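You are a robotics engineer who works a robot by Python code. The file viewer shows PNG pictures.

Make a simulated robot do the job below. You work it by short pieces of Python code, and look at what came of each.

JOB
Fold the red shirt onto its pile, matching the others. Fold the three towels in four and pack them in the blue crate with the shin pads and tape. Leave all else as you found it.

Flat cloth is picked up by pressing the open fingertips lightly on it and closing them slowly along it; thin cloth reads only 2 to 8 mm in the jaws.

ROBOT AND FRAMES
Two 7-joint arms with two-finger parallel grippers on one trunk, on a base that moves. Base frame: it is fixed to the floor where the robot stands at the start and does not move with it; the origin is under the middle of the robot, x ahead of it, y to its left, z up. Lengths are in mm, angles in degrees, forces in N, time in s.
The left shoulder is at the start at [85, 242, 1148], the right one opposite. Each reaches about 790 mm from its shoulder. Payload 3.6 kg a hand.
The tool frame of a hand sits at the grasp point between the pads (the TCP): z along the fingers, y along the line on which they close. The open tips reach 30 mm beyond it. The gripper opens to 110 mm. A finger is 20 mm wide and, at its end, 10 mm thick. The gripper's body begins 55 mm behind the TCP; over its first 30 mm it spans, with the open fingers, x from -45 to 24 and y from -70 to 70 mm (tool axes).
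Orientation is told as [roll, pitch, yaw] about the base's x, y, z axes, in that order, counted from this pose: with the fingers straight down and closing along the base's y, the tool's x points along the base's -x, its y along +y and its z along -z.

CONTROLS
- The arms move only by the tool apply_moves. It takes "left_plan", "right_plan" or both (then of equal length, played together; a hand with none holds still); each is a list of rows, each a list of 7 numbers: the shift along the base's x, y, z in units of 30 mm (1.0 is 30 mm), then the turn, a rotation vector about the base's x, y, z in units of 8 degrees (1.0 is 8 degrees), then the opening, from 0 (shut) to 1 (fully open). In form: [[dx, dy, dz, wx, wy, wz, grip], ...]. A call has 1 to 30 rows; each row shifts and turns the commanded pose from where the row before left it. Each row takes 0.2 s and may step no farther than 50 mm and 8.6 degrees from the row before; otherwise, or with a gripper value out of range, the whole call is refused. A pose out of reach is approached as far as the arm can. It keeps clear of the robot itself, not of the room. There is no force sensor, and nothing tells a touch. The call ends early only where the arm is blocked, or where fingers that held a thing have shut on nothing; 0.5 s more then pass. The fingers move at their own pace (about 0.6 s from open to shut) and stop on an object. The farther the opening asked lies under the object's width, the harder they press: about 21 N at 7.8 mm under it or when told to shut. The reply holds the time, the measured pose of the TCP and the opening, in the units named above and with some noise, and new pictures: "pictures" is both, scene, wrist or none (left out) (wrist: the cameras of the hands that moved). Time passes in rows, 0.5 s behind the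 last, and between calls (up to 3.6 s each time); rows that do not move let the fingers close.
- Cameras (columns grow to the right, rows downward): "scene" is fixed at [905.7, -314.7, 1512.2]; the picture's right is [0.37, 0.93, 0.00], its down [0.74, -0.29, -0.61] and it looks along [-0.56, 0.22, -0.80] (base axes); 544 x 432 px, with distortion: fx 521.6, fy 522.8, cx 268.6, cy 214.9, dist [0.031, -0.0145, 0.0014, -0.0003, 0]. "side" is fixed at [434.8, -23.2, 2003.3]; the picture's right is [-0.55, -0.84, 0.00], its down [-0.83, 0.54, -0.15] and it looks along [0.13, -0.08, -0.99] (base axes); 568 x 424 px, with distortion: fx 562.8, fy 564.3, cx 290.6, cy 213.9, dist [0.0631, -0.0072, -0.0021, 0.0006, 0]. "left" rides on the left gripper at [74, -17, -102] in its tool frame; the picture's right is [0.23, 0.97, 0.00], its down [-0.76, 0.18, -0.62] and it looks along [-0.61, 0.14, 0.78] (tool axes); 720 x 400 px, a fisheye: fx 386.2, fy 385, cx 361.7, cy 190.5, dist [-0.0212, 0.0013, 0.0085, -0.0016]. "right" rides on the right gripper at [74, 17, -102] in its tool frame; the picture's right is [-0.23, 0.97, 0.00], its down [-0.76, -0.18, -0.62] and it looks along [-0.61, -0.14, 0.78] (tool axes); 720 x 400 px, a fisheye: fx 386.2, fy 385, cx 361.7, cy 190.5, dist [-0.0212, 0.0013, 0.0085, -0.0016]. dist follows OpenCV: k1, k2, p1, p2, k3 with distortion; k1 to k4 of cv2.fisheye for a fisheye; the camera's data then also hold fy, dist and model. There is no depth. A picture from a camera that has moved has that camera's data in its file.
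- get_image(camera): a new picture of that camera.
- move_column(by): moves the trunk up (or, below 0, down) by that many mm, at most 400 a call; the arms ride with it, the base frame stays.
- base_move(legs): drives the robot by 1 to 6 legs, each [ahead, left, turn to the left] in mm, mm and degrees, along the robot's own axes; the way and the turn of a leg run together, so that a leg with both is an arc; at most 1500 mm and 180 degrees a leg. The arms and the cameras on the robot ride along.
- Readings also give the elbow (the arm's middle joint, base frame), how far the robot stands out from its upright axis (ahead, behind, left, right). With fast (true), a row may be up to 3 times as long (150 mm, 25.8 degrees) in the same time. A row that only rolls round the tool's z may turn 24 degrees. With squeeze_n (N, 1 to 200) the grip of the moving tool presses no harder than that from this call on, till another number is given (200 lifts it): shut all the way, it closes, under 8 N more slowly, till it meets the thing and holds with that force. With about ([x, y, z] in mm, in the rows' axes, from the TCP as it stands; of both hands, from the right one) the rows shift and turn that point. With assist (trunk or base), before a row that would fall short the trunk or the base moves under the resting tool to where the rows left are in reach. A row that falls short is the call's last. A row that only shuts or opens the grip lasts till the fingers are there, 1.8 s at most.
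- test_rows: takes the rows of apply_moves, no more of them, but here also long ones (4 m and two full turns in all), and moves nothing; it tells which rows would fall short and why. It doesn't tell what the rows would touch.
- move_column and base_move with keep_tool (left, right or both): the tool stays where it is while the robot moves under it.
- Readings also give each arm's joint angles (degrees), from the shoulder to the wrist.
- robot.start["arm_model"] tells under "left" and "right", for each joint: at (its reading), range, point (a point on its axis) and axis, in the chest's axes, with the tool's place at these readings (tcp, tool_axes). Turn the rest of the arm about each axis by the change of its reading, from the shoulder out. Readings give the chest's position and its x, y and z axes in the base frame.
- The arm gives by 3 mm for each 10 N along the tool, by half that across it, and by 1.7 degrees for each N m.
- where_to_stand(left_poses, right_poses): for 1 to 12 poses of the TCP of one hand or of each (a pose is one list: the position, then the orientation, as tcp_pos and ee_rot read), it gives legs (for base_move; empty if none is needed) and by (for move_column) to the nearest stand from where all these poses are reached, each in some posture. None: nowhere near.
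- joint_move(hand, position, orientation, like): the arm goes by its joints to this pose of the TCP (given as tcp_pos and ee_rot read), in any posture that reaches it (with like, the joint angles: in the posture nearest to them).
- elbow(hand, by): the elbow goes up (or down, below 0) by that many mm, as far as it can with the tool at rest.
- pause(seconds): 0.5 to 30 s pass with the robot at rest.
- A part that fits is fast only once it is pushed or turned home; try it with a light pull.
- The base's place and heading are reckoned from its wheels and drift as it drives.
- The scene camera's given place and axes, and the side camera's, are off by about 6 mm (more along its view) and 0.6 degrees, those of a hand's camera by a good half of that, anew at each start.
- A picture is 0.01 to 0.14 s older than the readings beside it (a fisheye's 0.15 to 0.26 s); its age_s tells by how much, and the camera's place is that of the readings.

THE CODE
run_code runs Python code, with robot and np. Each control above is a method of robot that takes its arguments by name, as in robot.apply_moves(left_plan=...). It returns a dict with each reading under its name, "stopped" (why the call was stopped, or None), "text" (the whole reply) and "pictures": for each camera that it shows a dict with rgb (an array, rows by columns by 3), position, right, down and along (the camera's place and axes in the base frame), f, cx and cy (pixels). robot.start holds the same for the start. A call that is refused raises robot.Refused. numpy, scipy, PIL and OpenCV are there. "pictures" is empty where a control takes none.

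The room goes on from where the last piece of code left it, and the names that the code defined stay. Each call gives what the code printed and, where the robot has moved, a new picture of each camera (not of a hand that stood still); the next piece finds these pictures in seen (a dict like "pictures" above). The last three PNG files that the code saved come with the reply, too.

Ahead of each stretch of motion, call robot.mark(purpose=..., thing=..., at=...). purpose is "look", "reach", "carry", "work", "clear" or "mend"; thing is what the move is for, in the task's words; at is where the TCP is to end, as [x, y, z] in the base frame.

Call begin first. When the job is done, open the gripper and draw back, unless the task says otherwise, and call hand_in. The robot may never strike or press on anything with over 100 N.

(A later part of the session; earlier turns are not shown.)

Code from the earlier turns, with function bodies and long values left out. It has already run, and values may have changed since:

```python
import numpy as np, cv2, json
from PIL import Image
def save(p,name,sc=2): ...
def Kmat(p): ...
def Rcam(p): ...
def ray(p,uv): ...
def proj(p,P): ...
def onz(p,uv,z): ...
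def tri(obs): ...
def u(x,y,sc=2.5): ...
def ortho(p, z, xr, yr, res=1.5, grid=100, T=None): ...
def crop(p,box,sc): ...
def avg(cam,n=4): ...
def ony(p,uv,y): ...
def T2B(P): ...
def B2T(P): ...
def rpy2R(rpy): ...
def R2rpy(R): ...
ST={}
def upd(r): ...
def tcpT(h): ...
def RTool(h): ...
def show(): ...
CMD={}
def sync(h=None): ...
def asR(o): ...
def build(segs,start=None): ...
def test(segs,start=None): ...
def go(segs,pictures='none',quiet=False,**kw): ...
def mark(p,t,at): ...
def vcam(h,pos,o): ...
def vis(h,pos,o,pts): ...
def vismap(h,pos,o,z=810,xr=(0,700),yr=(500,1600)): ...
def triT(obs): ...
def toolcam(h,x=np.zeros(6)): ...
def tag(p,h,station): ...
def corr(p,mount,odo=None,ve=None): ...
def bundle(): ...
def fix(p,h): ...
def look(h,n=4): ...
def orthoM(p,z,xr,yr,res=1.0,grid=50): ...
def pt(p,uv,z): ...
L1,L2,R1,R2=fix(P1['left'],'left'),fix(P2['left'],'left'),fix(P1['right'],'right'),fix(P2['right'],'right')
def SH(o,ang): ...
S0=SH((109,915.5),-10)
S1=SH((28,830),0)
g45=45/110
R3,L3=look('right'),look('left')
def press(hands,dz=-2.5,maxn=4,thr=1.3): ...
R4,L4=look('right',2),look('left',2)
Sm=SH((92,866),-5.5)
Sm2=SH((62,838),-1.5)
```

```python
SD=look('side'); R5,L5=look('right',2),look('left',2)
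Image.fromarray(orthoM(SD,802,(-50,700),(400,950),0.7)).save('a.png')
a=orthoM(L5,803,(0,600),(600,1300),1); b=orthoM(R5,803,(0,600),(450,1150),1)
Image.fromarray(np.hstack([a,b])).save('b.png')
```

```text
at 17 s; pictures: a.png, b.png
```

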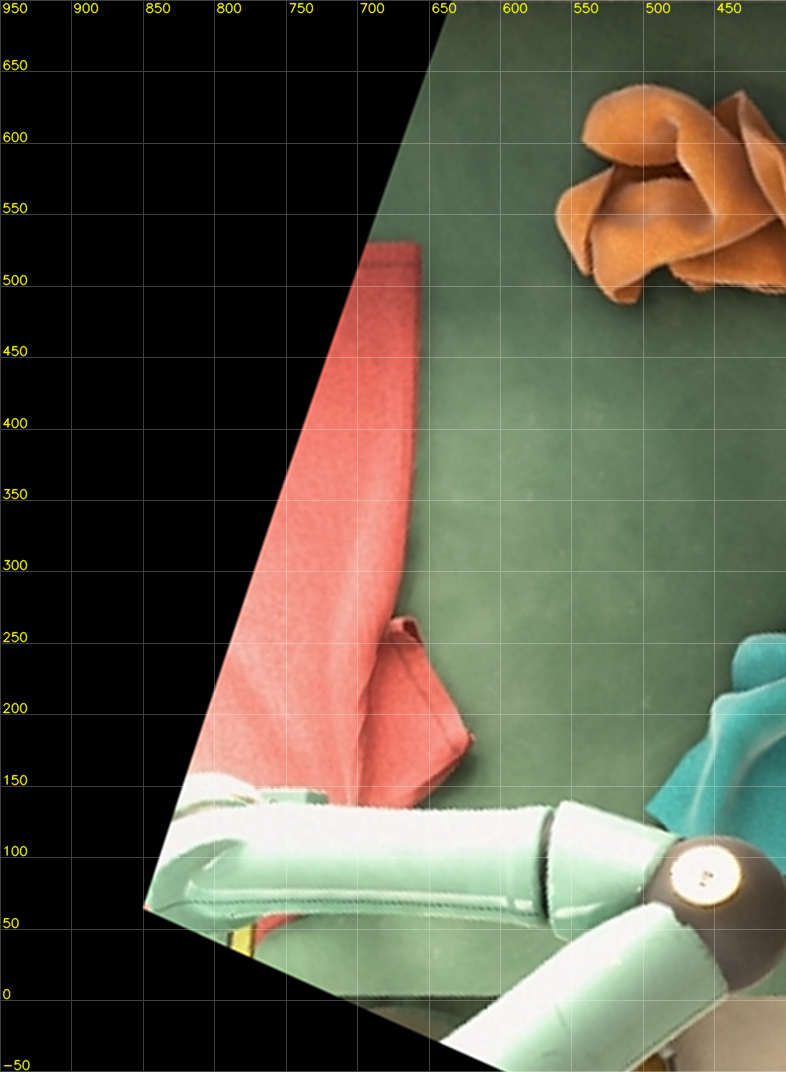

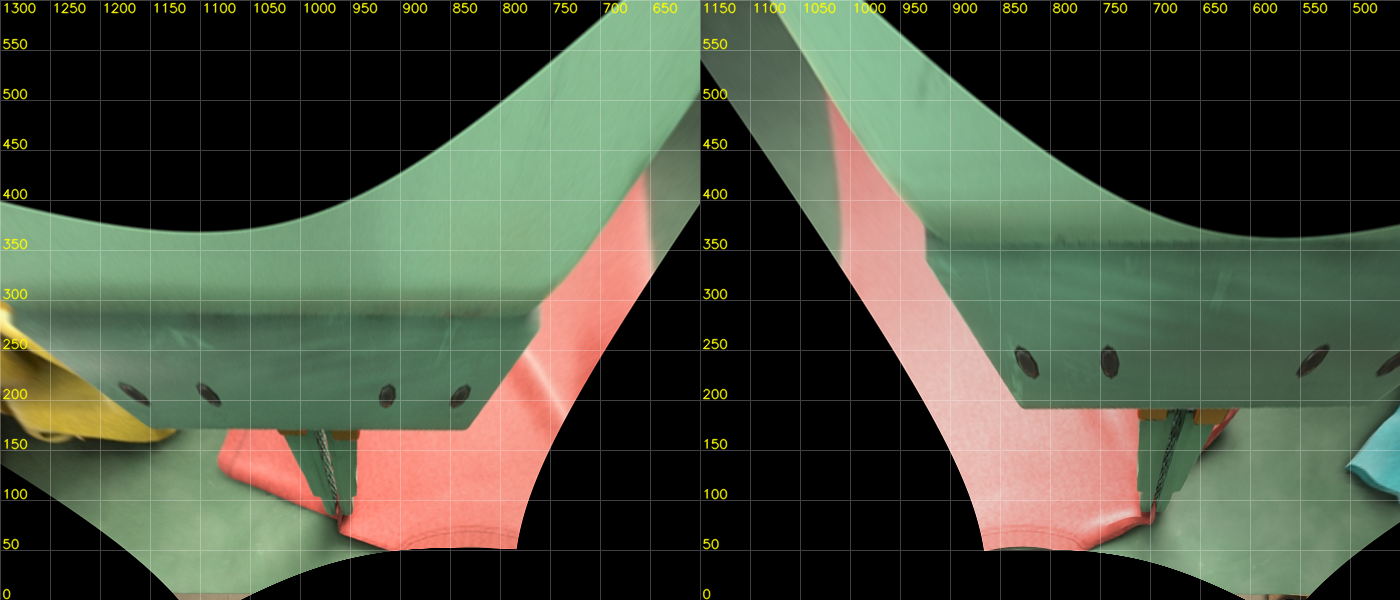

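```python
segs=[dict(left=(S1(66,131,831.5),None,0),right=(S1(66,-131,831.3),None,0)),
      dict(left=(S1(66,152,831.5),None,g45),right=(S1(66,-156,831.3),None,g45),n=5),
      dict(left=(S1(72,154,865),None,None),right=(S1(78,-156,865),None,None)),
      dict(left=([200,1030,1040],[0,-8,0],None),right=([170,770,1030],[0,0,15],None))]
if 'every row' in test(segs):
    mark('clear','red shirt',[200,1030,1040]); go(segs)
    SD=look('side'); R6,L6=look('right'),look('left')
    a=orthoM(L6,803,(0,700),(550,1400),1); b=orthoM(R6,803,(0,700),(500,1200),1)
    Image.fromarray(np.hstack([a,b])).save('b.png')
    Image.fromarray(orthoM(SD,802,(-50,700),(400,950),0.7)).save('a.png')
```

```text
12 rows: every row is in reach
EXTRA {"left joints allow a turn about the tool's z of": [330.0, -90.0], "right joints allow a turn about the tool's z of": [120.0, -320.0]}
t 19.7 stopped None baseT [-212.1  878. ] -0.2 chest [356.9, 650.6, 1151.8]
left T [ 198.8 1029.2 1040.2] rpyT [-0.1 -7.8 -0.2] w 45.6 q [125.9, 43.1, -101.5, 127.2, 131.4, -99.7, 112.9] elbT [ 103. 1310. 1250.]
right T [ 169.6  769.6 1030.2] rpyT [-0.1  0.1 14.9] w 45.6 q [101.6, 33.0, -76.5, 124.3, 143.6, -126.3, 121.7] elbT [ 150.  487. 1161.]
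 err left [-1.2 -0.8  0.2] [-0.1  0.2 -0.2]
 err right [-0.4 -0.4  0.2] [-0.1  0.1 -0.1]
at 20 s; pictures: scene, right, left, side, b.png, a.png
```

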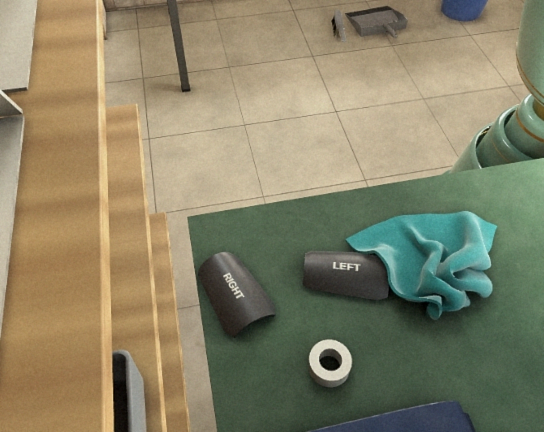

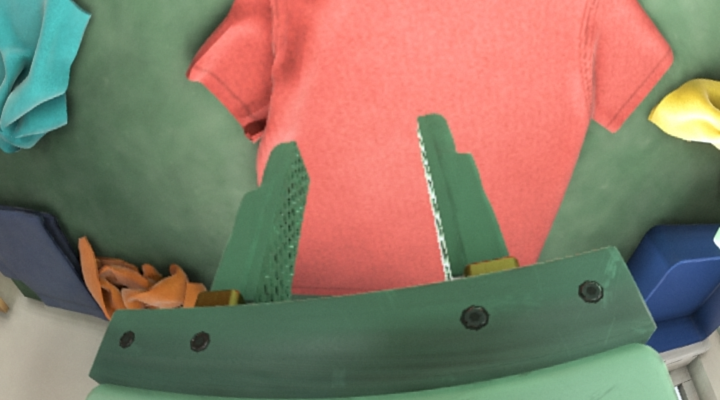

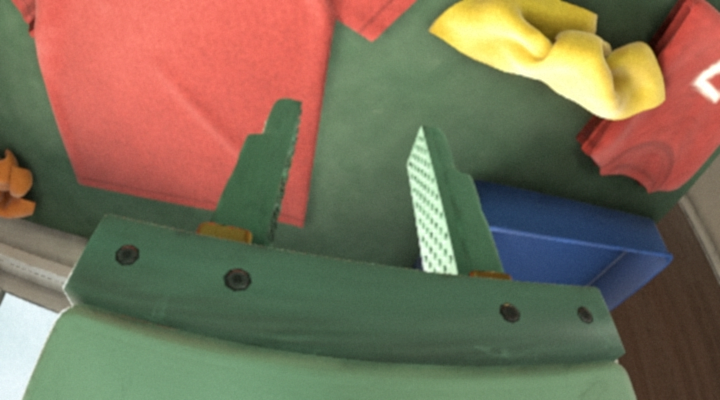

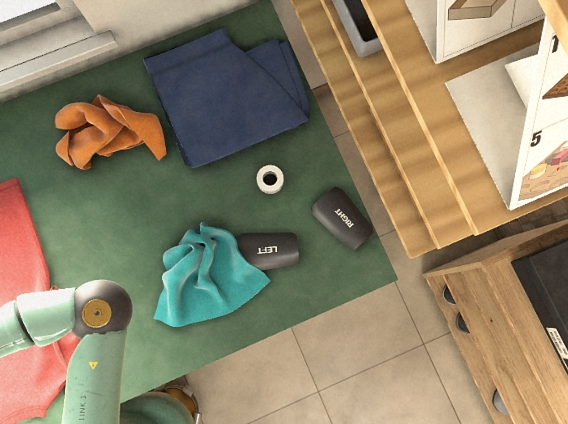

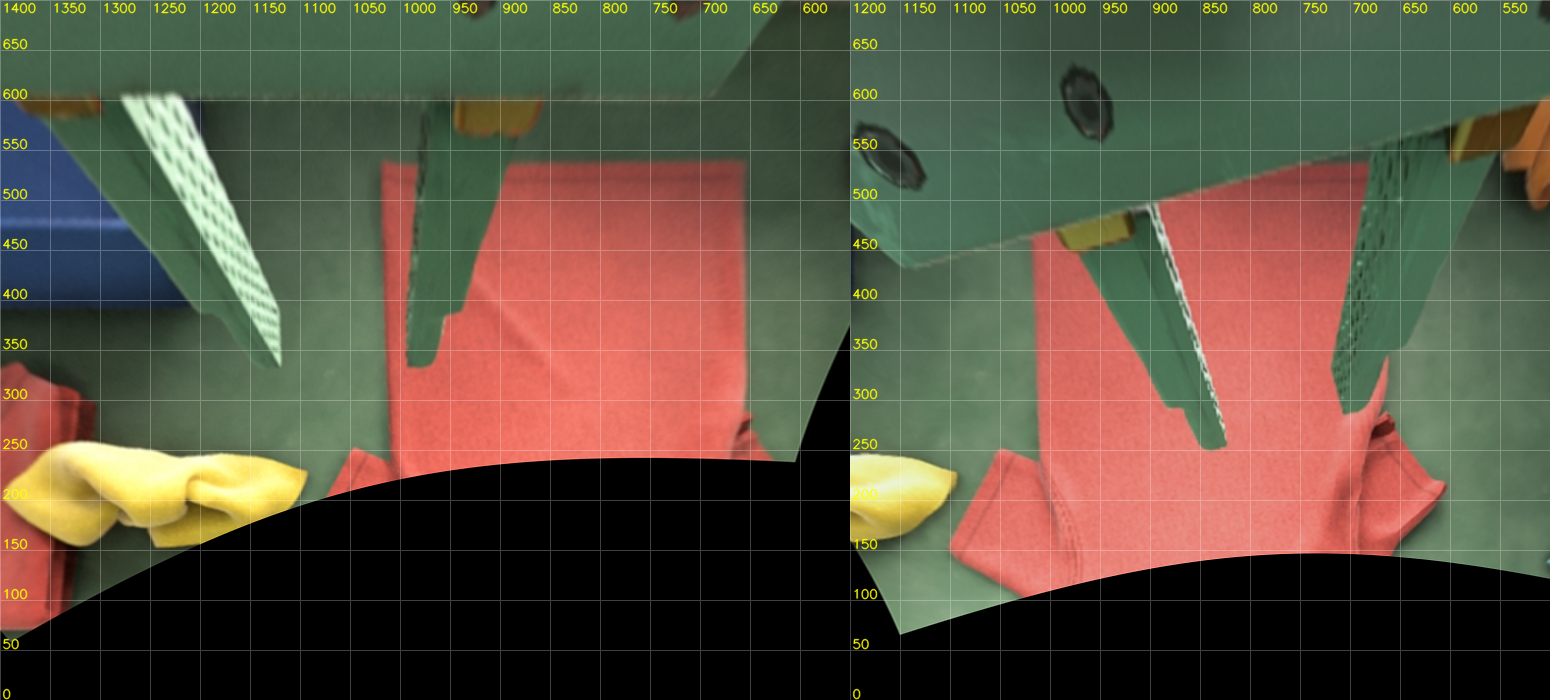

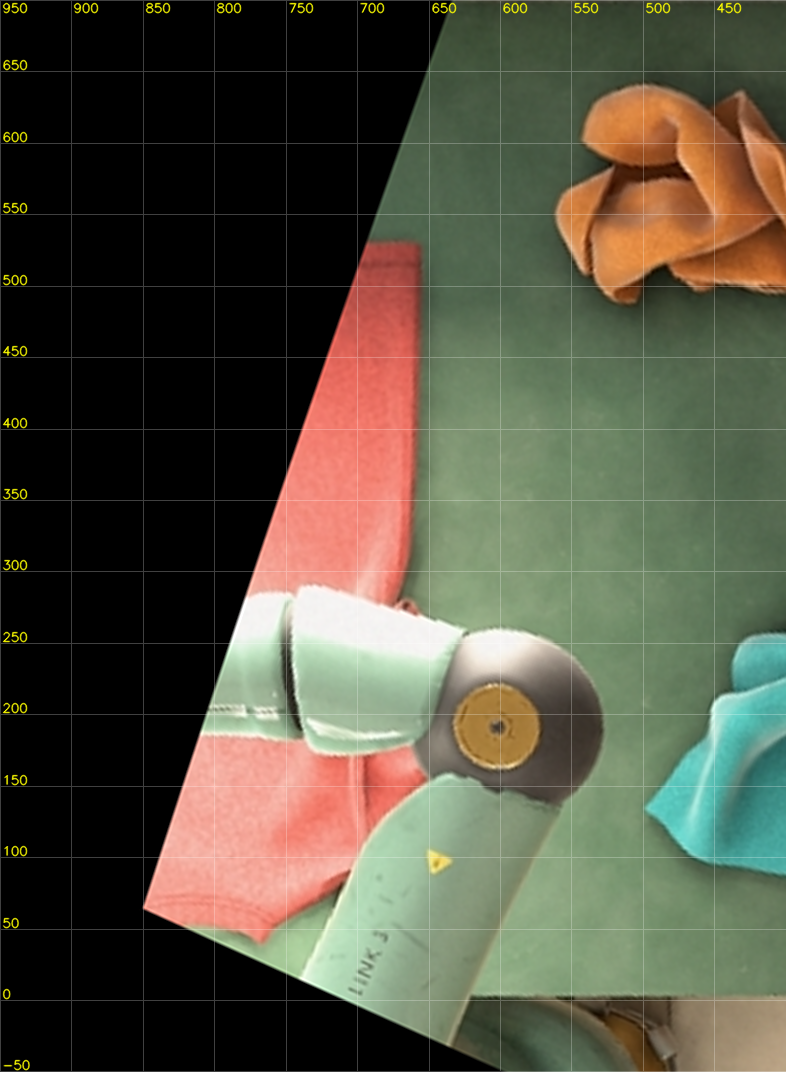

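```python
ZC=802.3   # fingertip height at contact on flat cloth
def tip(p,o,g):
    """pose whose lowest fingertip edge centre is at p"""
    R=asR(o); z=R[:,2]; x=R[:,0]
    k=np.clip(-x[2]/0.25,-1,1)
    return (np.array(p,float)-30*z-9.5*k*x,R,g)
def ypr(yaw,tilt,roll=0): return rpy2R([roll,-tilt,yaw])
g35=35/110
for n,p,uv in [('hemL',L6,(304,227)),('hemR',L6,(79,183)),('pitL',L6,(335,16)),('cuffL1',R6,(674,54)),('cuffL2',R6,(614,133)),('pitL',R6,(593,119)),('upper',R6,(632,0))]: print(n,pt(p,uv,803).round(1))
def arc(x,y0,yl,y1,ph,sq=0.92):
    r=(1-ph/180)*abs(y0-yl)+ph/180*abs(y1-yl); sgn=np.sign(y0-yl)
    return [x,yl+sgn*r*np.cos(np.radians(ph)),ZC+sq*r*np.sin(np.radians(ph))+8*ph/180]
for tl in (32,38,44):
  HX=512
  app=[dict(left=tip([430,1010,930],ypr(0,tl),g35),right=tip([160,900,930],ypr(40,0),g35)),
     dict(left=tip([HX,1004,830],ypr(0,tl),g35),right=tip([152.5,1076,835],ypr(55,0),g35)),
     dict(left=tip([HX,1004,ZC-2],ypr(0,tl),g35),right=tip([152.5,1076,ZC-2],ypr(55,0),g35))]
  fold=[dict(left=tip(arc(HX,989,935,888,ph),ypr(0,tl),0),right=tip(arc(165,1067,925,790,ph),ypr(55+35*ph/180,45*ph/180),0)) for ph in (30,60,90,120,150,180)]
  sw=[dict(left=tip([HX,850,ZC+10],ypr(0,tl),g35))]
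  test(app+fold+sw)
```

```text
hemL [ 537.8 1020.9  803. ]
hemR [537.6 657.6 803. ]
pitL [ 235.5 1009.3  803. ]
cuffL1 [ 145.4 1100.2  803. ]
cuffL2 [ 252.2 1050.9  803. ]
pitL [ 238.9 1014.6  803. ]
upper [ 104.5 1021.4  803. ]
25 rows: left hand would fall short: row 25 (row 25: the arm is stretched; short by 8.0 mm and 0.0 degrees; the last pose is in reach with the trunk moved by -100.0 mm; with assist the robot looks for a place from which the rows are in reach)
25 rows: every row is in reach
25 rows: every row is in reach
at 20 s; pictures: scene, side
```

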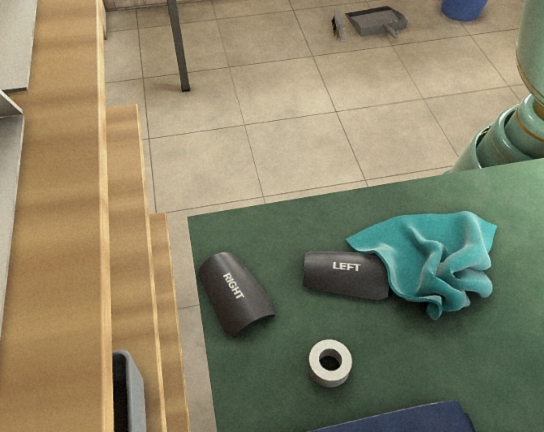

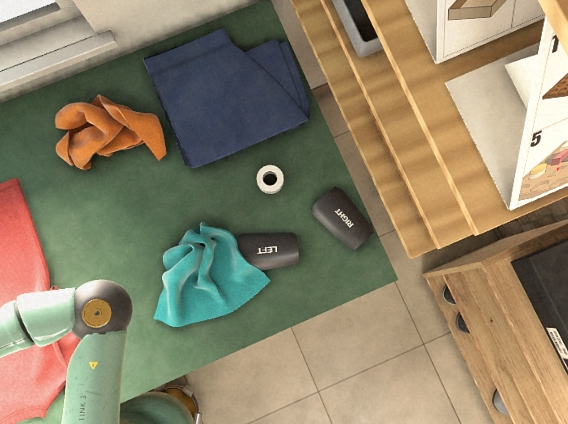

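```python
tl=36; HX=512
mark('reach','red shirt',tip([HX,1006,ZC],ypr(0,tl),g35)[0])
segs=[dict(left=tip([440,1012,920],ypr(0,tl),g35),right=tip([158,930,930],ypr(45,0),g35)),
     dict(left=tip([505,1006,850],ypr(0,tl),g35),right=tip([149,1060,855],ypr(60,0),g35)),
     dict(left=tip([HX,1006,815],ypr(0,tl),g35),right=tip([148,1074,815],ypr(60,0),g35),step=22)]
go(segs)
def gripview(h,z=803,half=90,res=0.3,p=None):
    p=p or look(h,2); c=tcpT(h)+30*RTool(h)[:,2]; cx,cy=round(c[0]/10)*10,round(c[1]/10)*10
    im=ortho(p,z,(cx-half,cx+half),(cy-half,cy+half),res,20,T2B).copy()
    R=RTool(h); w=ST[h+'_gripper_width']/2
    for sy in(-1,1):
        q=np.array([c+R@np.array([a,sy*b,0]) for a,b in[(-9.5,w),(9.5,w),(9.5,w+10),(-9.5,w+10)]])
        cv2.polylines(im,[np.stack([(cy+half-q[:,1])/res,(cx+half-q[:,0])/res],1).round().astype(np.int32)],True,(0,0,255),1,cv2.LINE_AA)
    return im
Image.fromarray(np.hstack([gripview('left'),gripview('right')])).save('a.png')
```

```text
EXTRA {"left joints allow a turn about the tool's z of": [250.0, -100.0], "right joints allow a turn about the tool's z of": [100.0, -240.0]}
t 23.1 stopped None baseT [-212.1  878. ] -0.2 chest [357.2, 651.0, 1151.4]
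left T [ 501.9 1005.5  845.1] rpyT [  0.2 -36.   -0. ] w 34.6 q [89.3, 17.2, -100.0, 61.3, 70.2, -60.2, 77.9] elbT [ 176. 1182. 1084.]
right T [ 147.5 1073.2  844.2] rpyT [-0.1 -0.1 60.1] w 36.5 q [73.9, -23.4, -86.1, 69.0, 100.3, -115.6, 68.5] elbT [ 121.  785. 1027.]
 err left [-0.1 -0.5  0.2] [0.2 0.  0.1]
 err right [-0.5 -0.8 -0.8] [ 0.  -0.1  0.1]
at 23 s; pictures: scene, right, left, side, a.png
```

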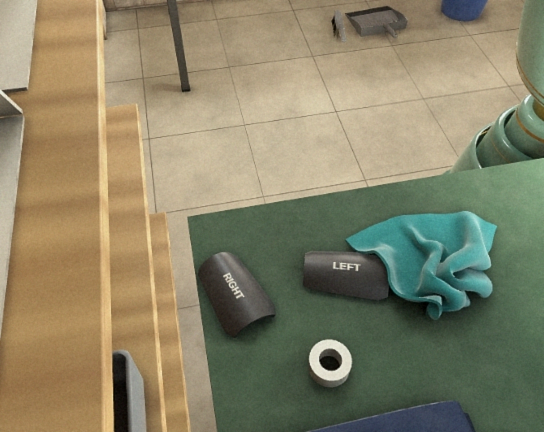

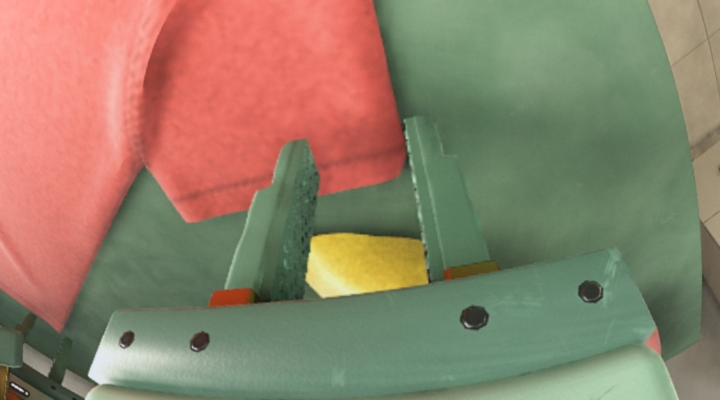

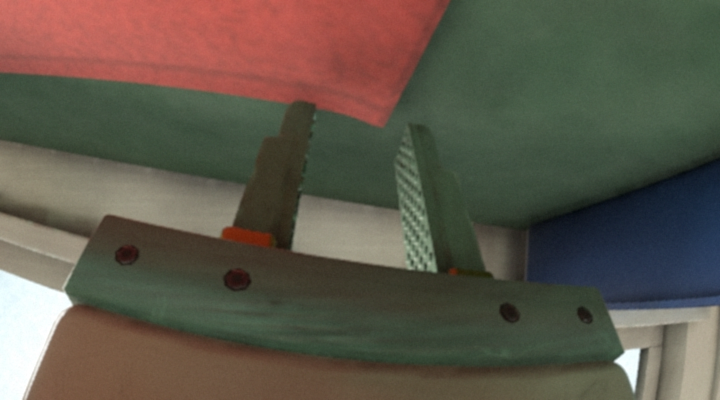

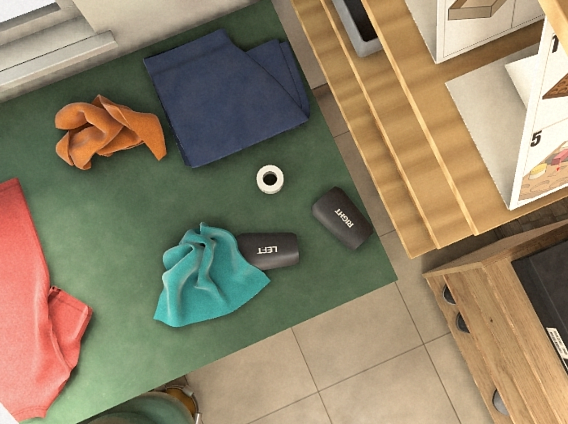

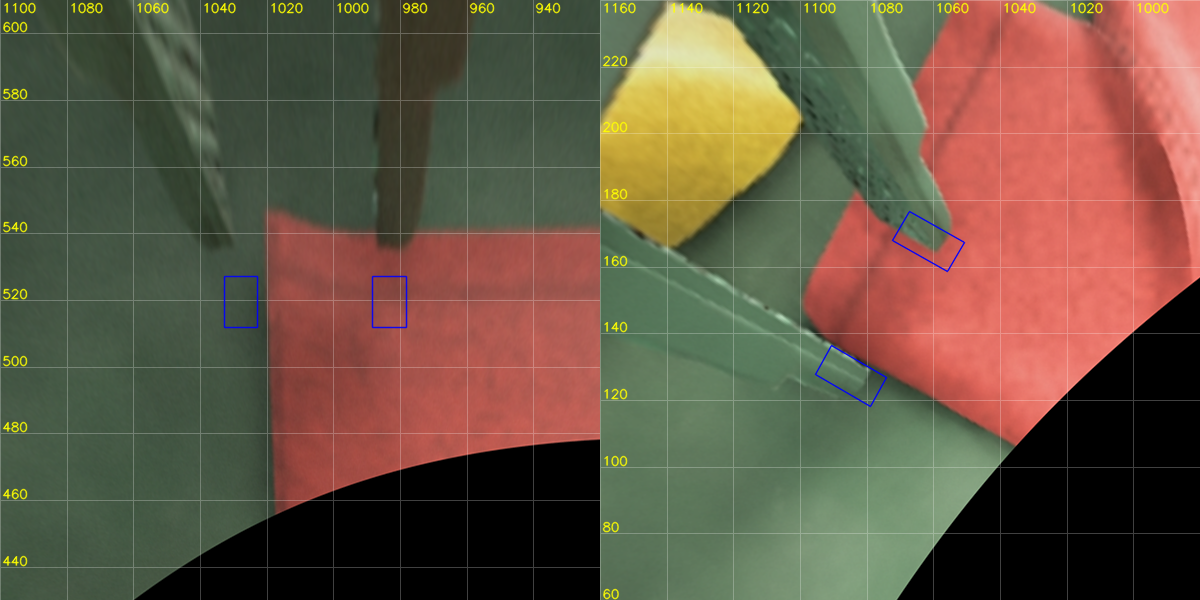

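```python
def tippos(h):
    R=RTool(h); k=np.clip(-R[2,0]/0.25,-1,1); return tcpT(h)+30*R[:,2]+9.5*k*R[:,0]
go([dict(left=tip([HX,1006,799.5],ypr(0,tl),g35),right=tip([147,1074.5,799.5],ypr(60,0),g35),step=8)],quiet=True)
print(tippos('left'),tippos('right'))
```

```text
EXTRA {"left joints allow a turn about the tool's z of": [250.0, -100.0], "right joints allow a turn about the tool's z of": [100.0, -230.0]}
[ 512.17703402 1005.365915    804.31574343] [ 146.34057534 1073.59118057  801.20045083]
at 24 s; pictures: scene, right, left, side
```

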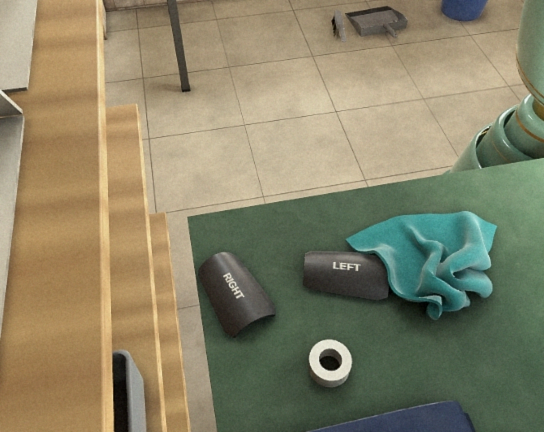

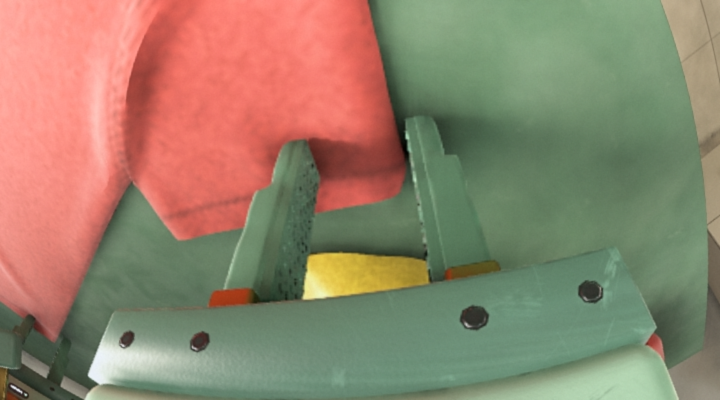

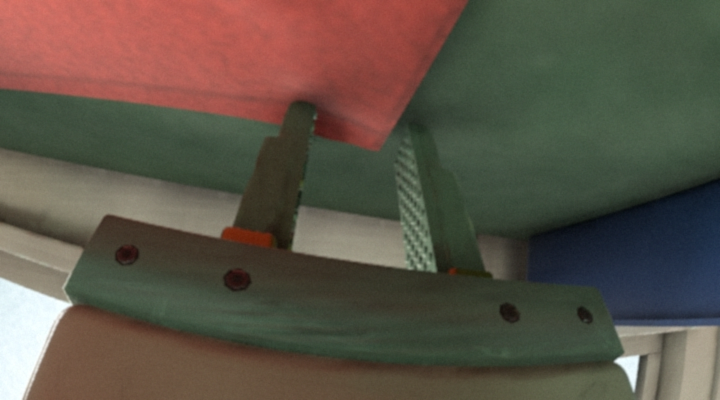

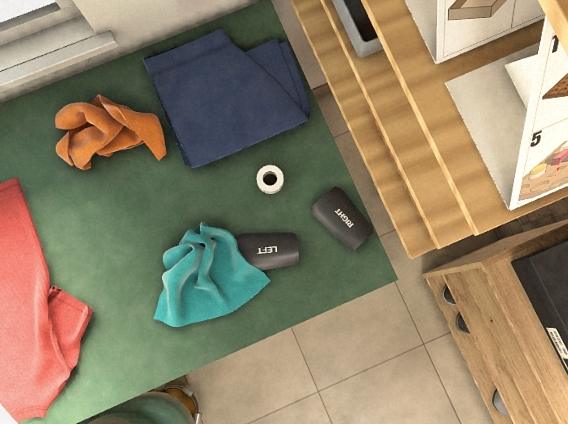

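```python
_go=go
def go(*a,**k):
    import io,contextlib
    b=io.StringIO()
    try:
        with contextlib.redirect_stdout(b): r=_go(*a,**k)
    finally:
        print('\n'.join(l for l in b.getvalue().splitlines() if not(l.startswith('EXTRA') and l.count("': ")+l.count('": ')==l.count('allow a turn'))),end='\n' if b.getvalue() else '')
    return r
go([dict(left=tip([HX,992,801.5],ypr(0,tl),0),right=tip([159.5,1067.5,799],ypr(60,0),0),n=6),dict(left=(None,None,0))])
print(tippos('left'),tippos('right'))
Image.fromarray(np.vstack([crop(look('right',2),(110,0,610,320),2),crop(look('left',2),(100,0,600,320),2)])).save('a.png')
```

```text
t 25.6 stopped None baseT [-212.1  878. ] -0.2 chest [356.0, 651.1, 1151.3]
left T [501.4 992.3 834.4] rpyT [ -0.1 -36.3   0. ] w 2.9 q [87.8, 14.7, -99.7, 58.6, 68.6, -59.1, 78.1] elbT [ 177. 1169. 1075.]
right T [ 157.7 1068.5  831.2] rpyT [ 0.1 -0.1 60.1] w 3.4 q [74.3, -22.5, -87.9, 67.0, 99.3, -111.5, 64.6] elbT [ 124.  780. 1027.]
 err left [-0.7  0.3  3. ] [-0.1 -0.3 -0.1]
 err right [-1.8  1.   2.2] [0.1 0.  0.1]
[511.46878978 992.22246969 804.59806316] [ 157.68492939 1068.54476848  801.19997563]
at 26 s; pictures: scene, right, left, side, a.png
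```

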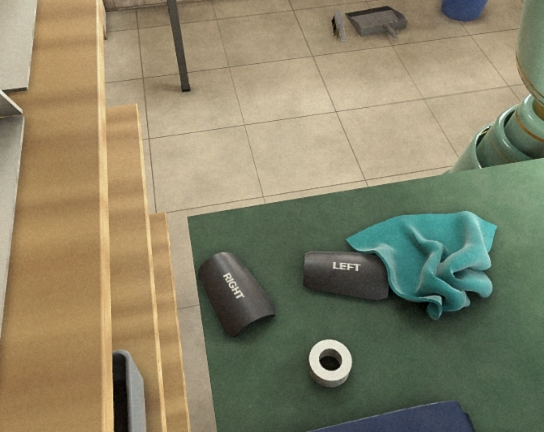

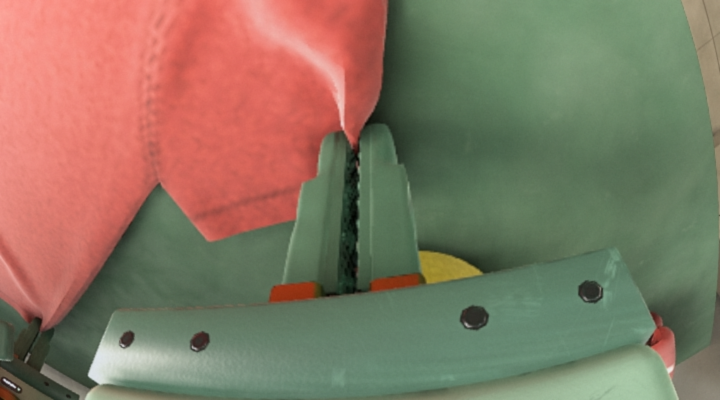

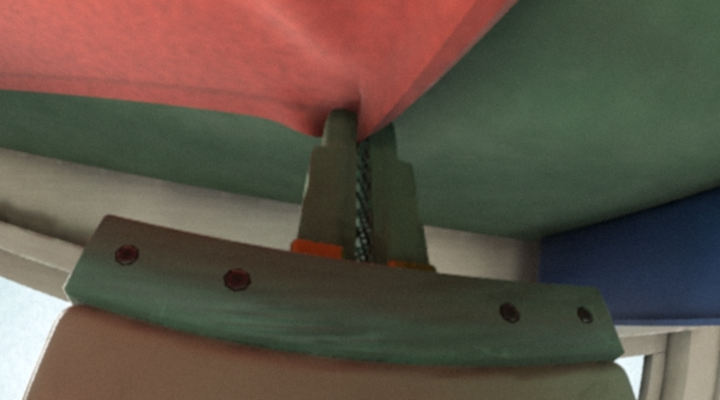

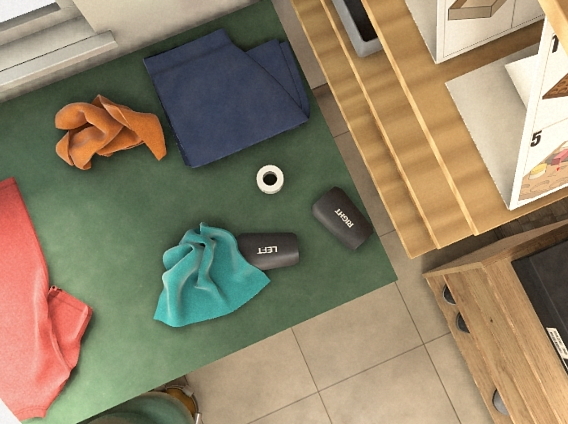

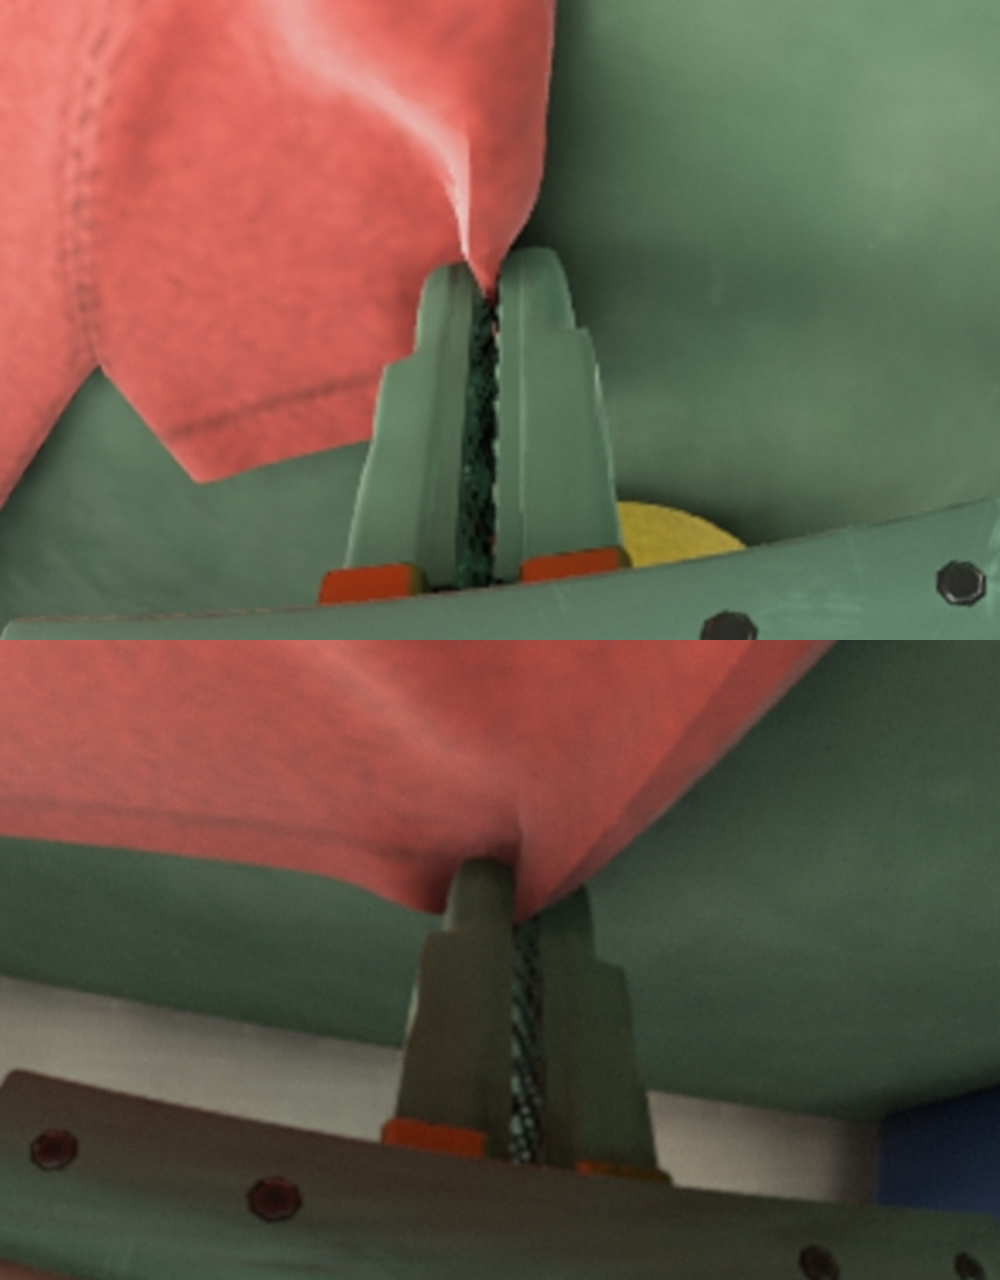

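```python
mark('work','red shirt',tip([HX,880,812],ypr(0,tl),0)[0])
fold=[dict(left=tip(np.array(arc(HX,992,936,880,ph,1.0))+[2,0,3],ypr(0,tl),0),right=tip(arc(159-4*ph/180,1068,925,783,ph,0.85),ypr(60+30*ph/180,42*ph/180),0),step=28) for ph in (25,50,75,100,125,150,170)]
go(fold)
R7,L7=look('right',2),look('left',2)
a=orthoM(L7,808,(400,700),(700,1100),0.6); b=orthoM(R7,808,(0,600),(650,1150),0.8)
Image.fromarray(a).save('a.png'); Image.fromarray(b).save('b.png')
```

```text
t 30.1 stopped None baseT [-212.1  878. ] -0.2 chest [356.9, 650.7, 1151.3]
left T [504.  879.9 853. ] rpyT [ -0.2 -36.    0. ] w 2.9 q [87.4, -5.0, -96.3, 39.2, 71.5, -63.3, 76.4] elbT [ 176. 1061. 1075.]
right T [155.1 772.  859.5] rpyT [ -0.2 -39.8  88.4] w 3.4 q [37.3, 48.9, -47.8, 129.1, 94.9, -79.6, -6.7] elbT [ -9. 414. 959.]
 err left [-0.  -1.   0.6] [-0.2 -0.  -0.1]
 err right [ 0.2 -1.3 -0.5] [ 0.1 -0.2 -0.1]
at 31 s; pictures: scene, right, left, side, a.png, b.png
```

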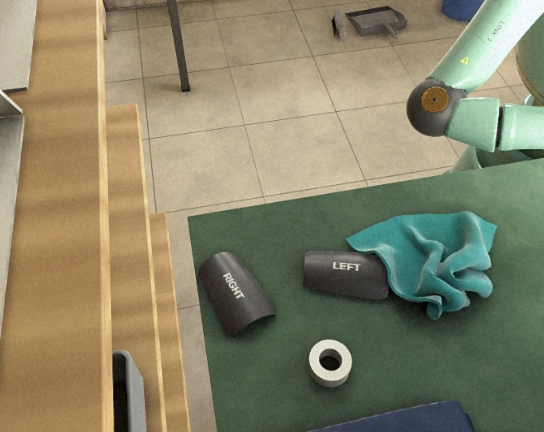

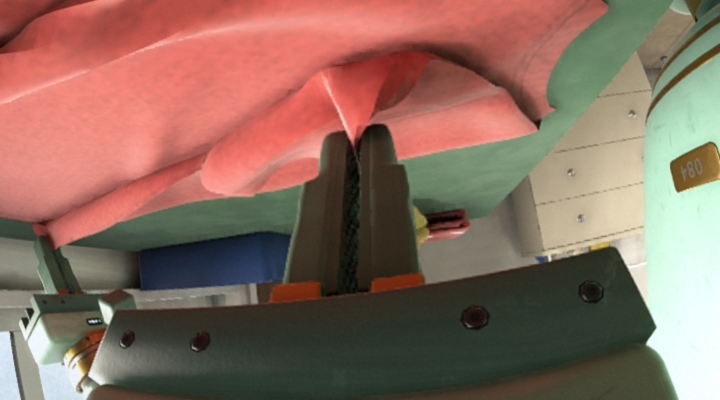

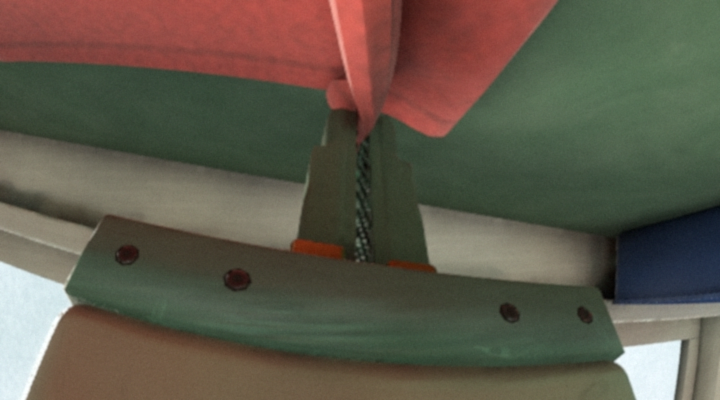

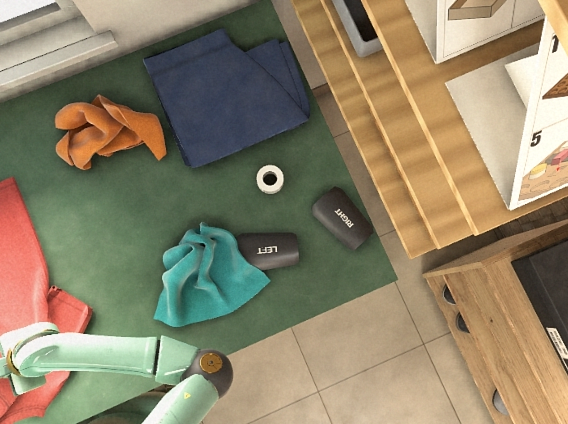

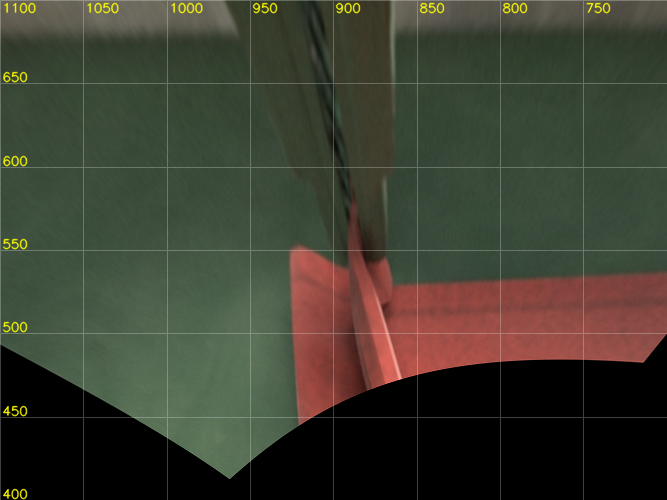

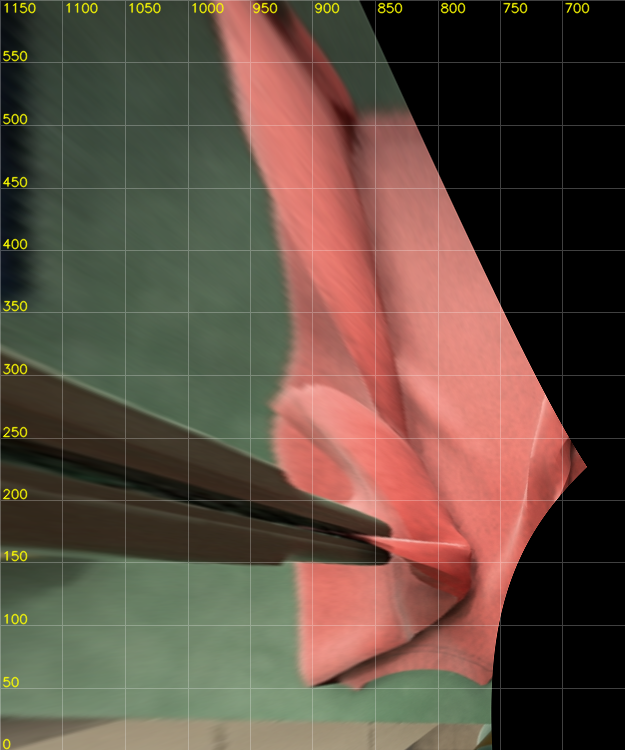

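```python
R7=look('right',4); SD=look('side')
Image.fromarray(crop(R7,(0,0,640,300),2.2)[::-1,::-1]).save('a.png')
Image.fromarray(crop(SD,(0,160,130,424),4)).save('b.png')
print(B2T(R7['position']))
```

```text
[131.96131502 653.37313549 883.37378081]
at 36 s; pictures: a.png, b.png
```

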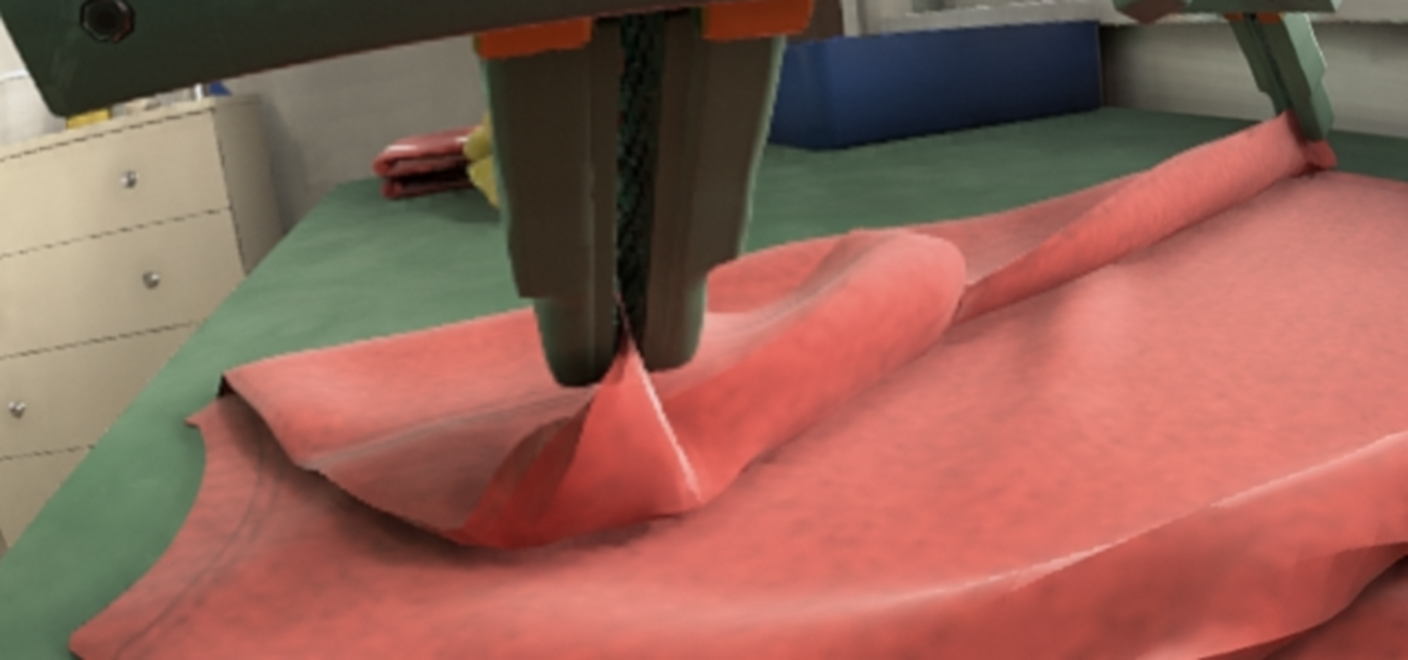

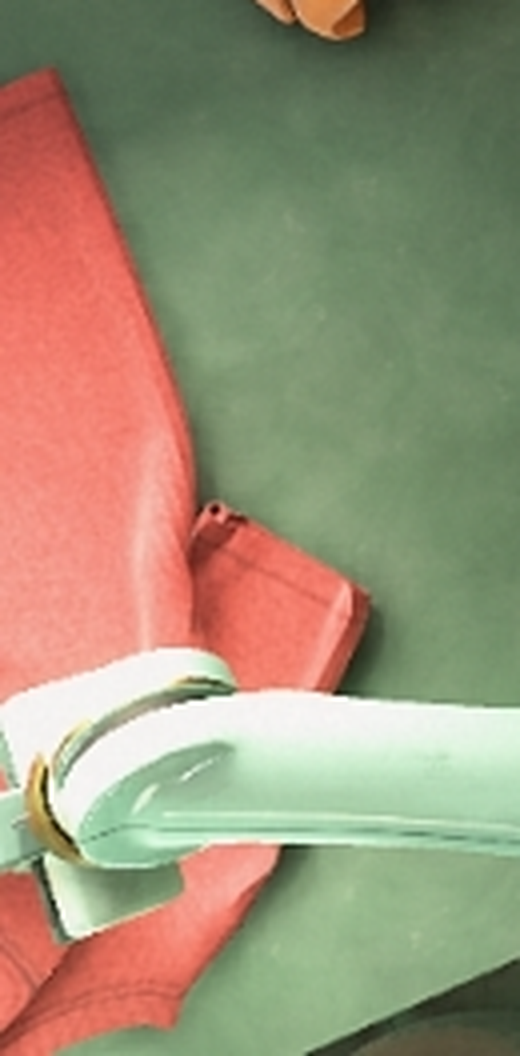

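```python
segs=[dict(left=tip([514,866,812],ypr(0,38),0),right=tip([156,753,814],ypr(90,42),0),step=12),
      dict(left=tip([514,846,812],ypr(0,41),g35),right=tip([156,746,814],ypr(90,42),g35),n=3),
      dict(left=tip([505,842,840],ypr(0,41),g35),right=tip([158,738,845],ypr(90,38),g35),n=2),
      dict(left=([330,900,1010],ypr(0,10),g35),right=([175,720,985],ypr(40,0),g35))]
if 'every row' in test(segs):
    go(segs[:2],quiet=True); mark('clear','red shirt',[175,720,985]); go(segs[2:])
    SD=look('side'); R8,L8=look('right'),look('left')
    a=orthoM(L8,806,(0,650),(550,1100),0.8); b=orthoM(R8,806,(0,650),(550,1100),0.8)
    Image.fromarray(np.hstack([a,b])).save('b.png')
    Image.fromarray(orthoM(SD,804,(-50,700),(400,950),0.7)).save('a.png')
```

```text
17 rows: every row is in reach

t 42.0 stopped None baseT [-212.1  878. ] -0.2 chest [356.9, 650.4, 1152.1]
left T [ 329.7  898.7 1009.8] rpyT [ -0.  -10.3  -0.1] w 34.8 q [109.3, 14.3, -93.0, 87.0, 121.7, -104.7, 106.0] elbT [ 182. 1166. 1195.]
right T [174.7 718.9 984.5] rpyT [ 0.  -0.2 40. ] w 34.6 q [93.6, 43.6, -76.9, 128.8, 134.3, -123.6, 87.4] elbT [ 117.  439. 1126.]
 err left [-0.3 -1.3 -0.2] [-0.  -0.3 -0.1]
 err right [-0.3 -1.1 -0.5] [ 0.1 -0.2  0. ]
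at 42 s; pictures: scene, right, left, side, b.png, a.png
```

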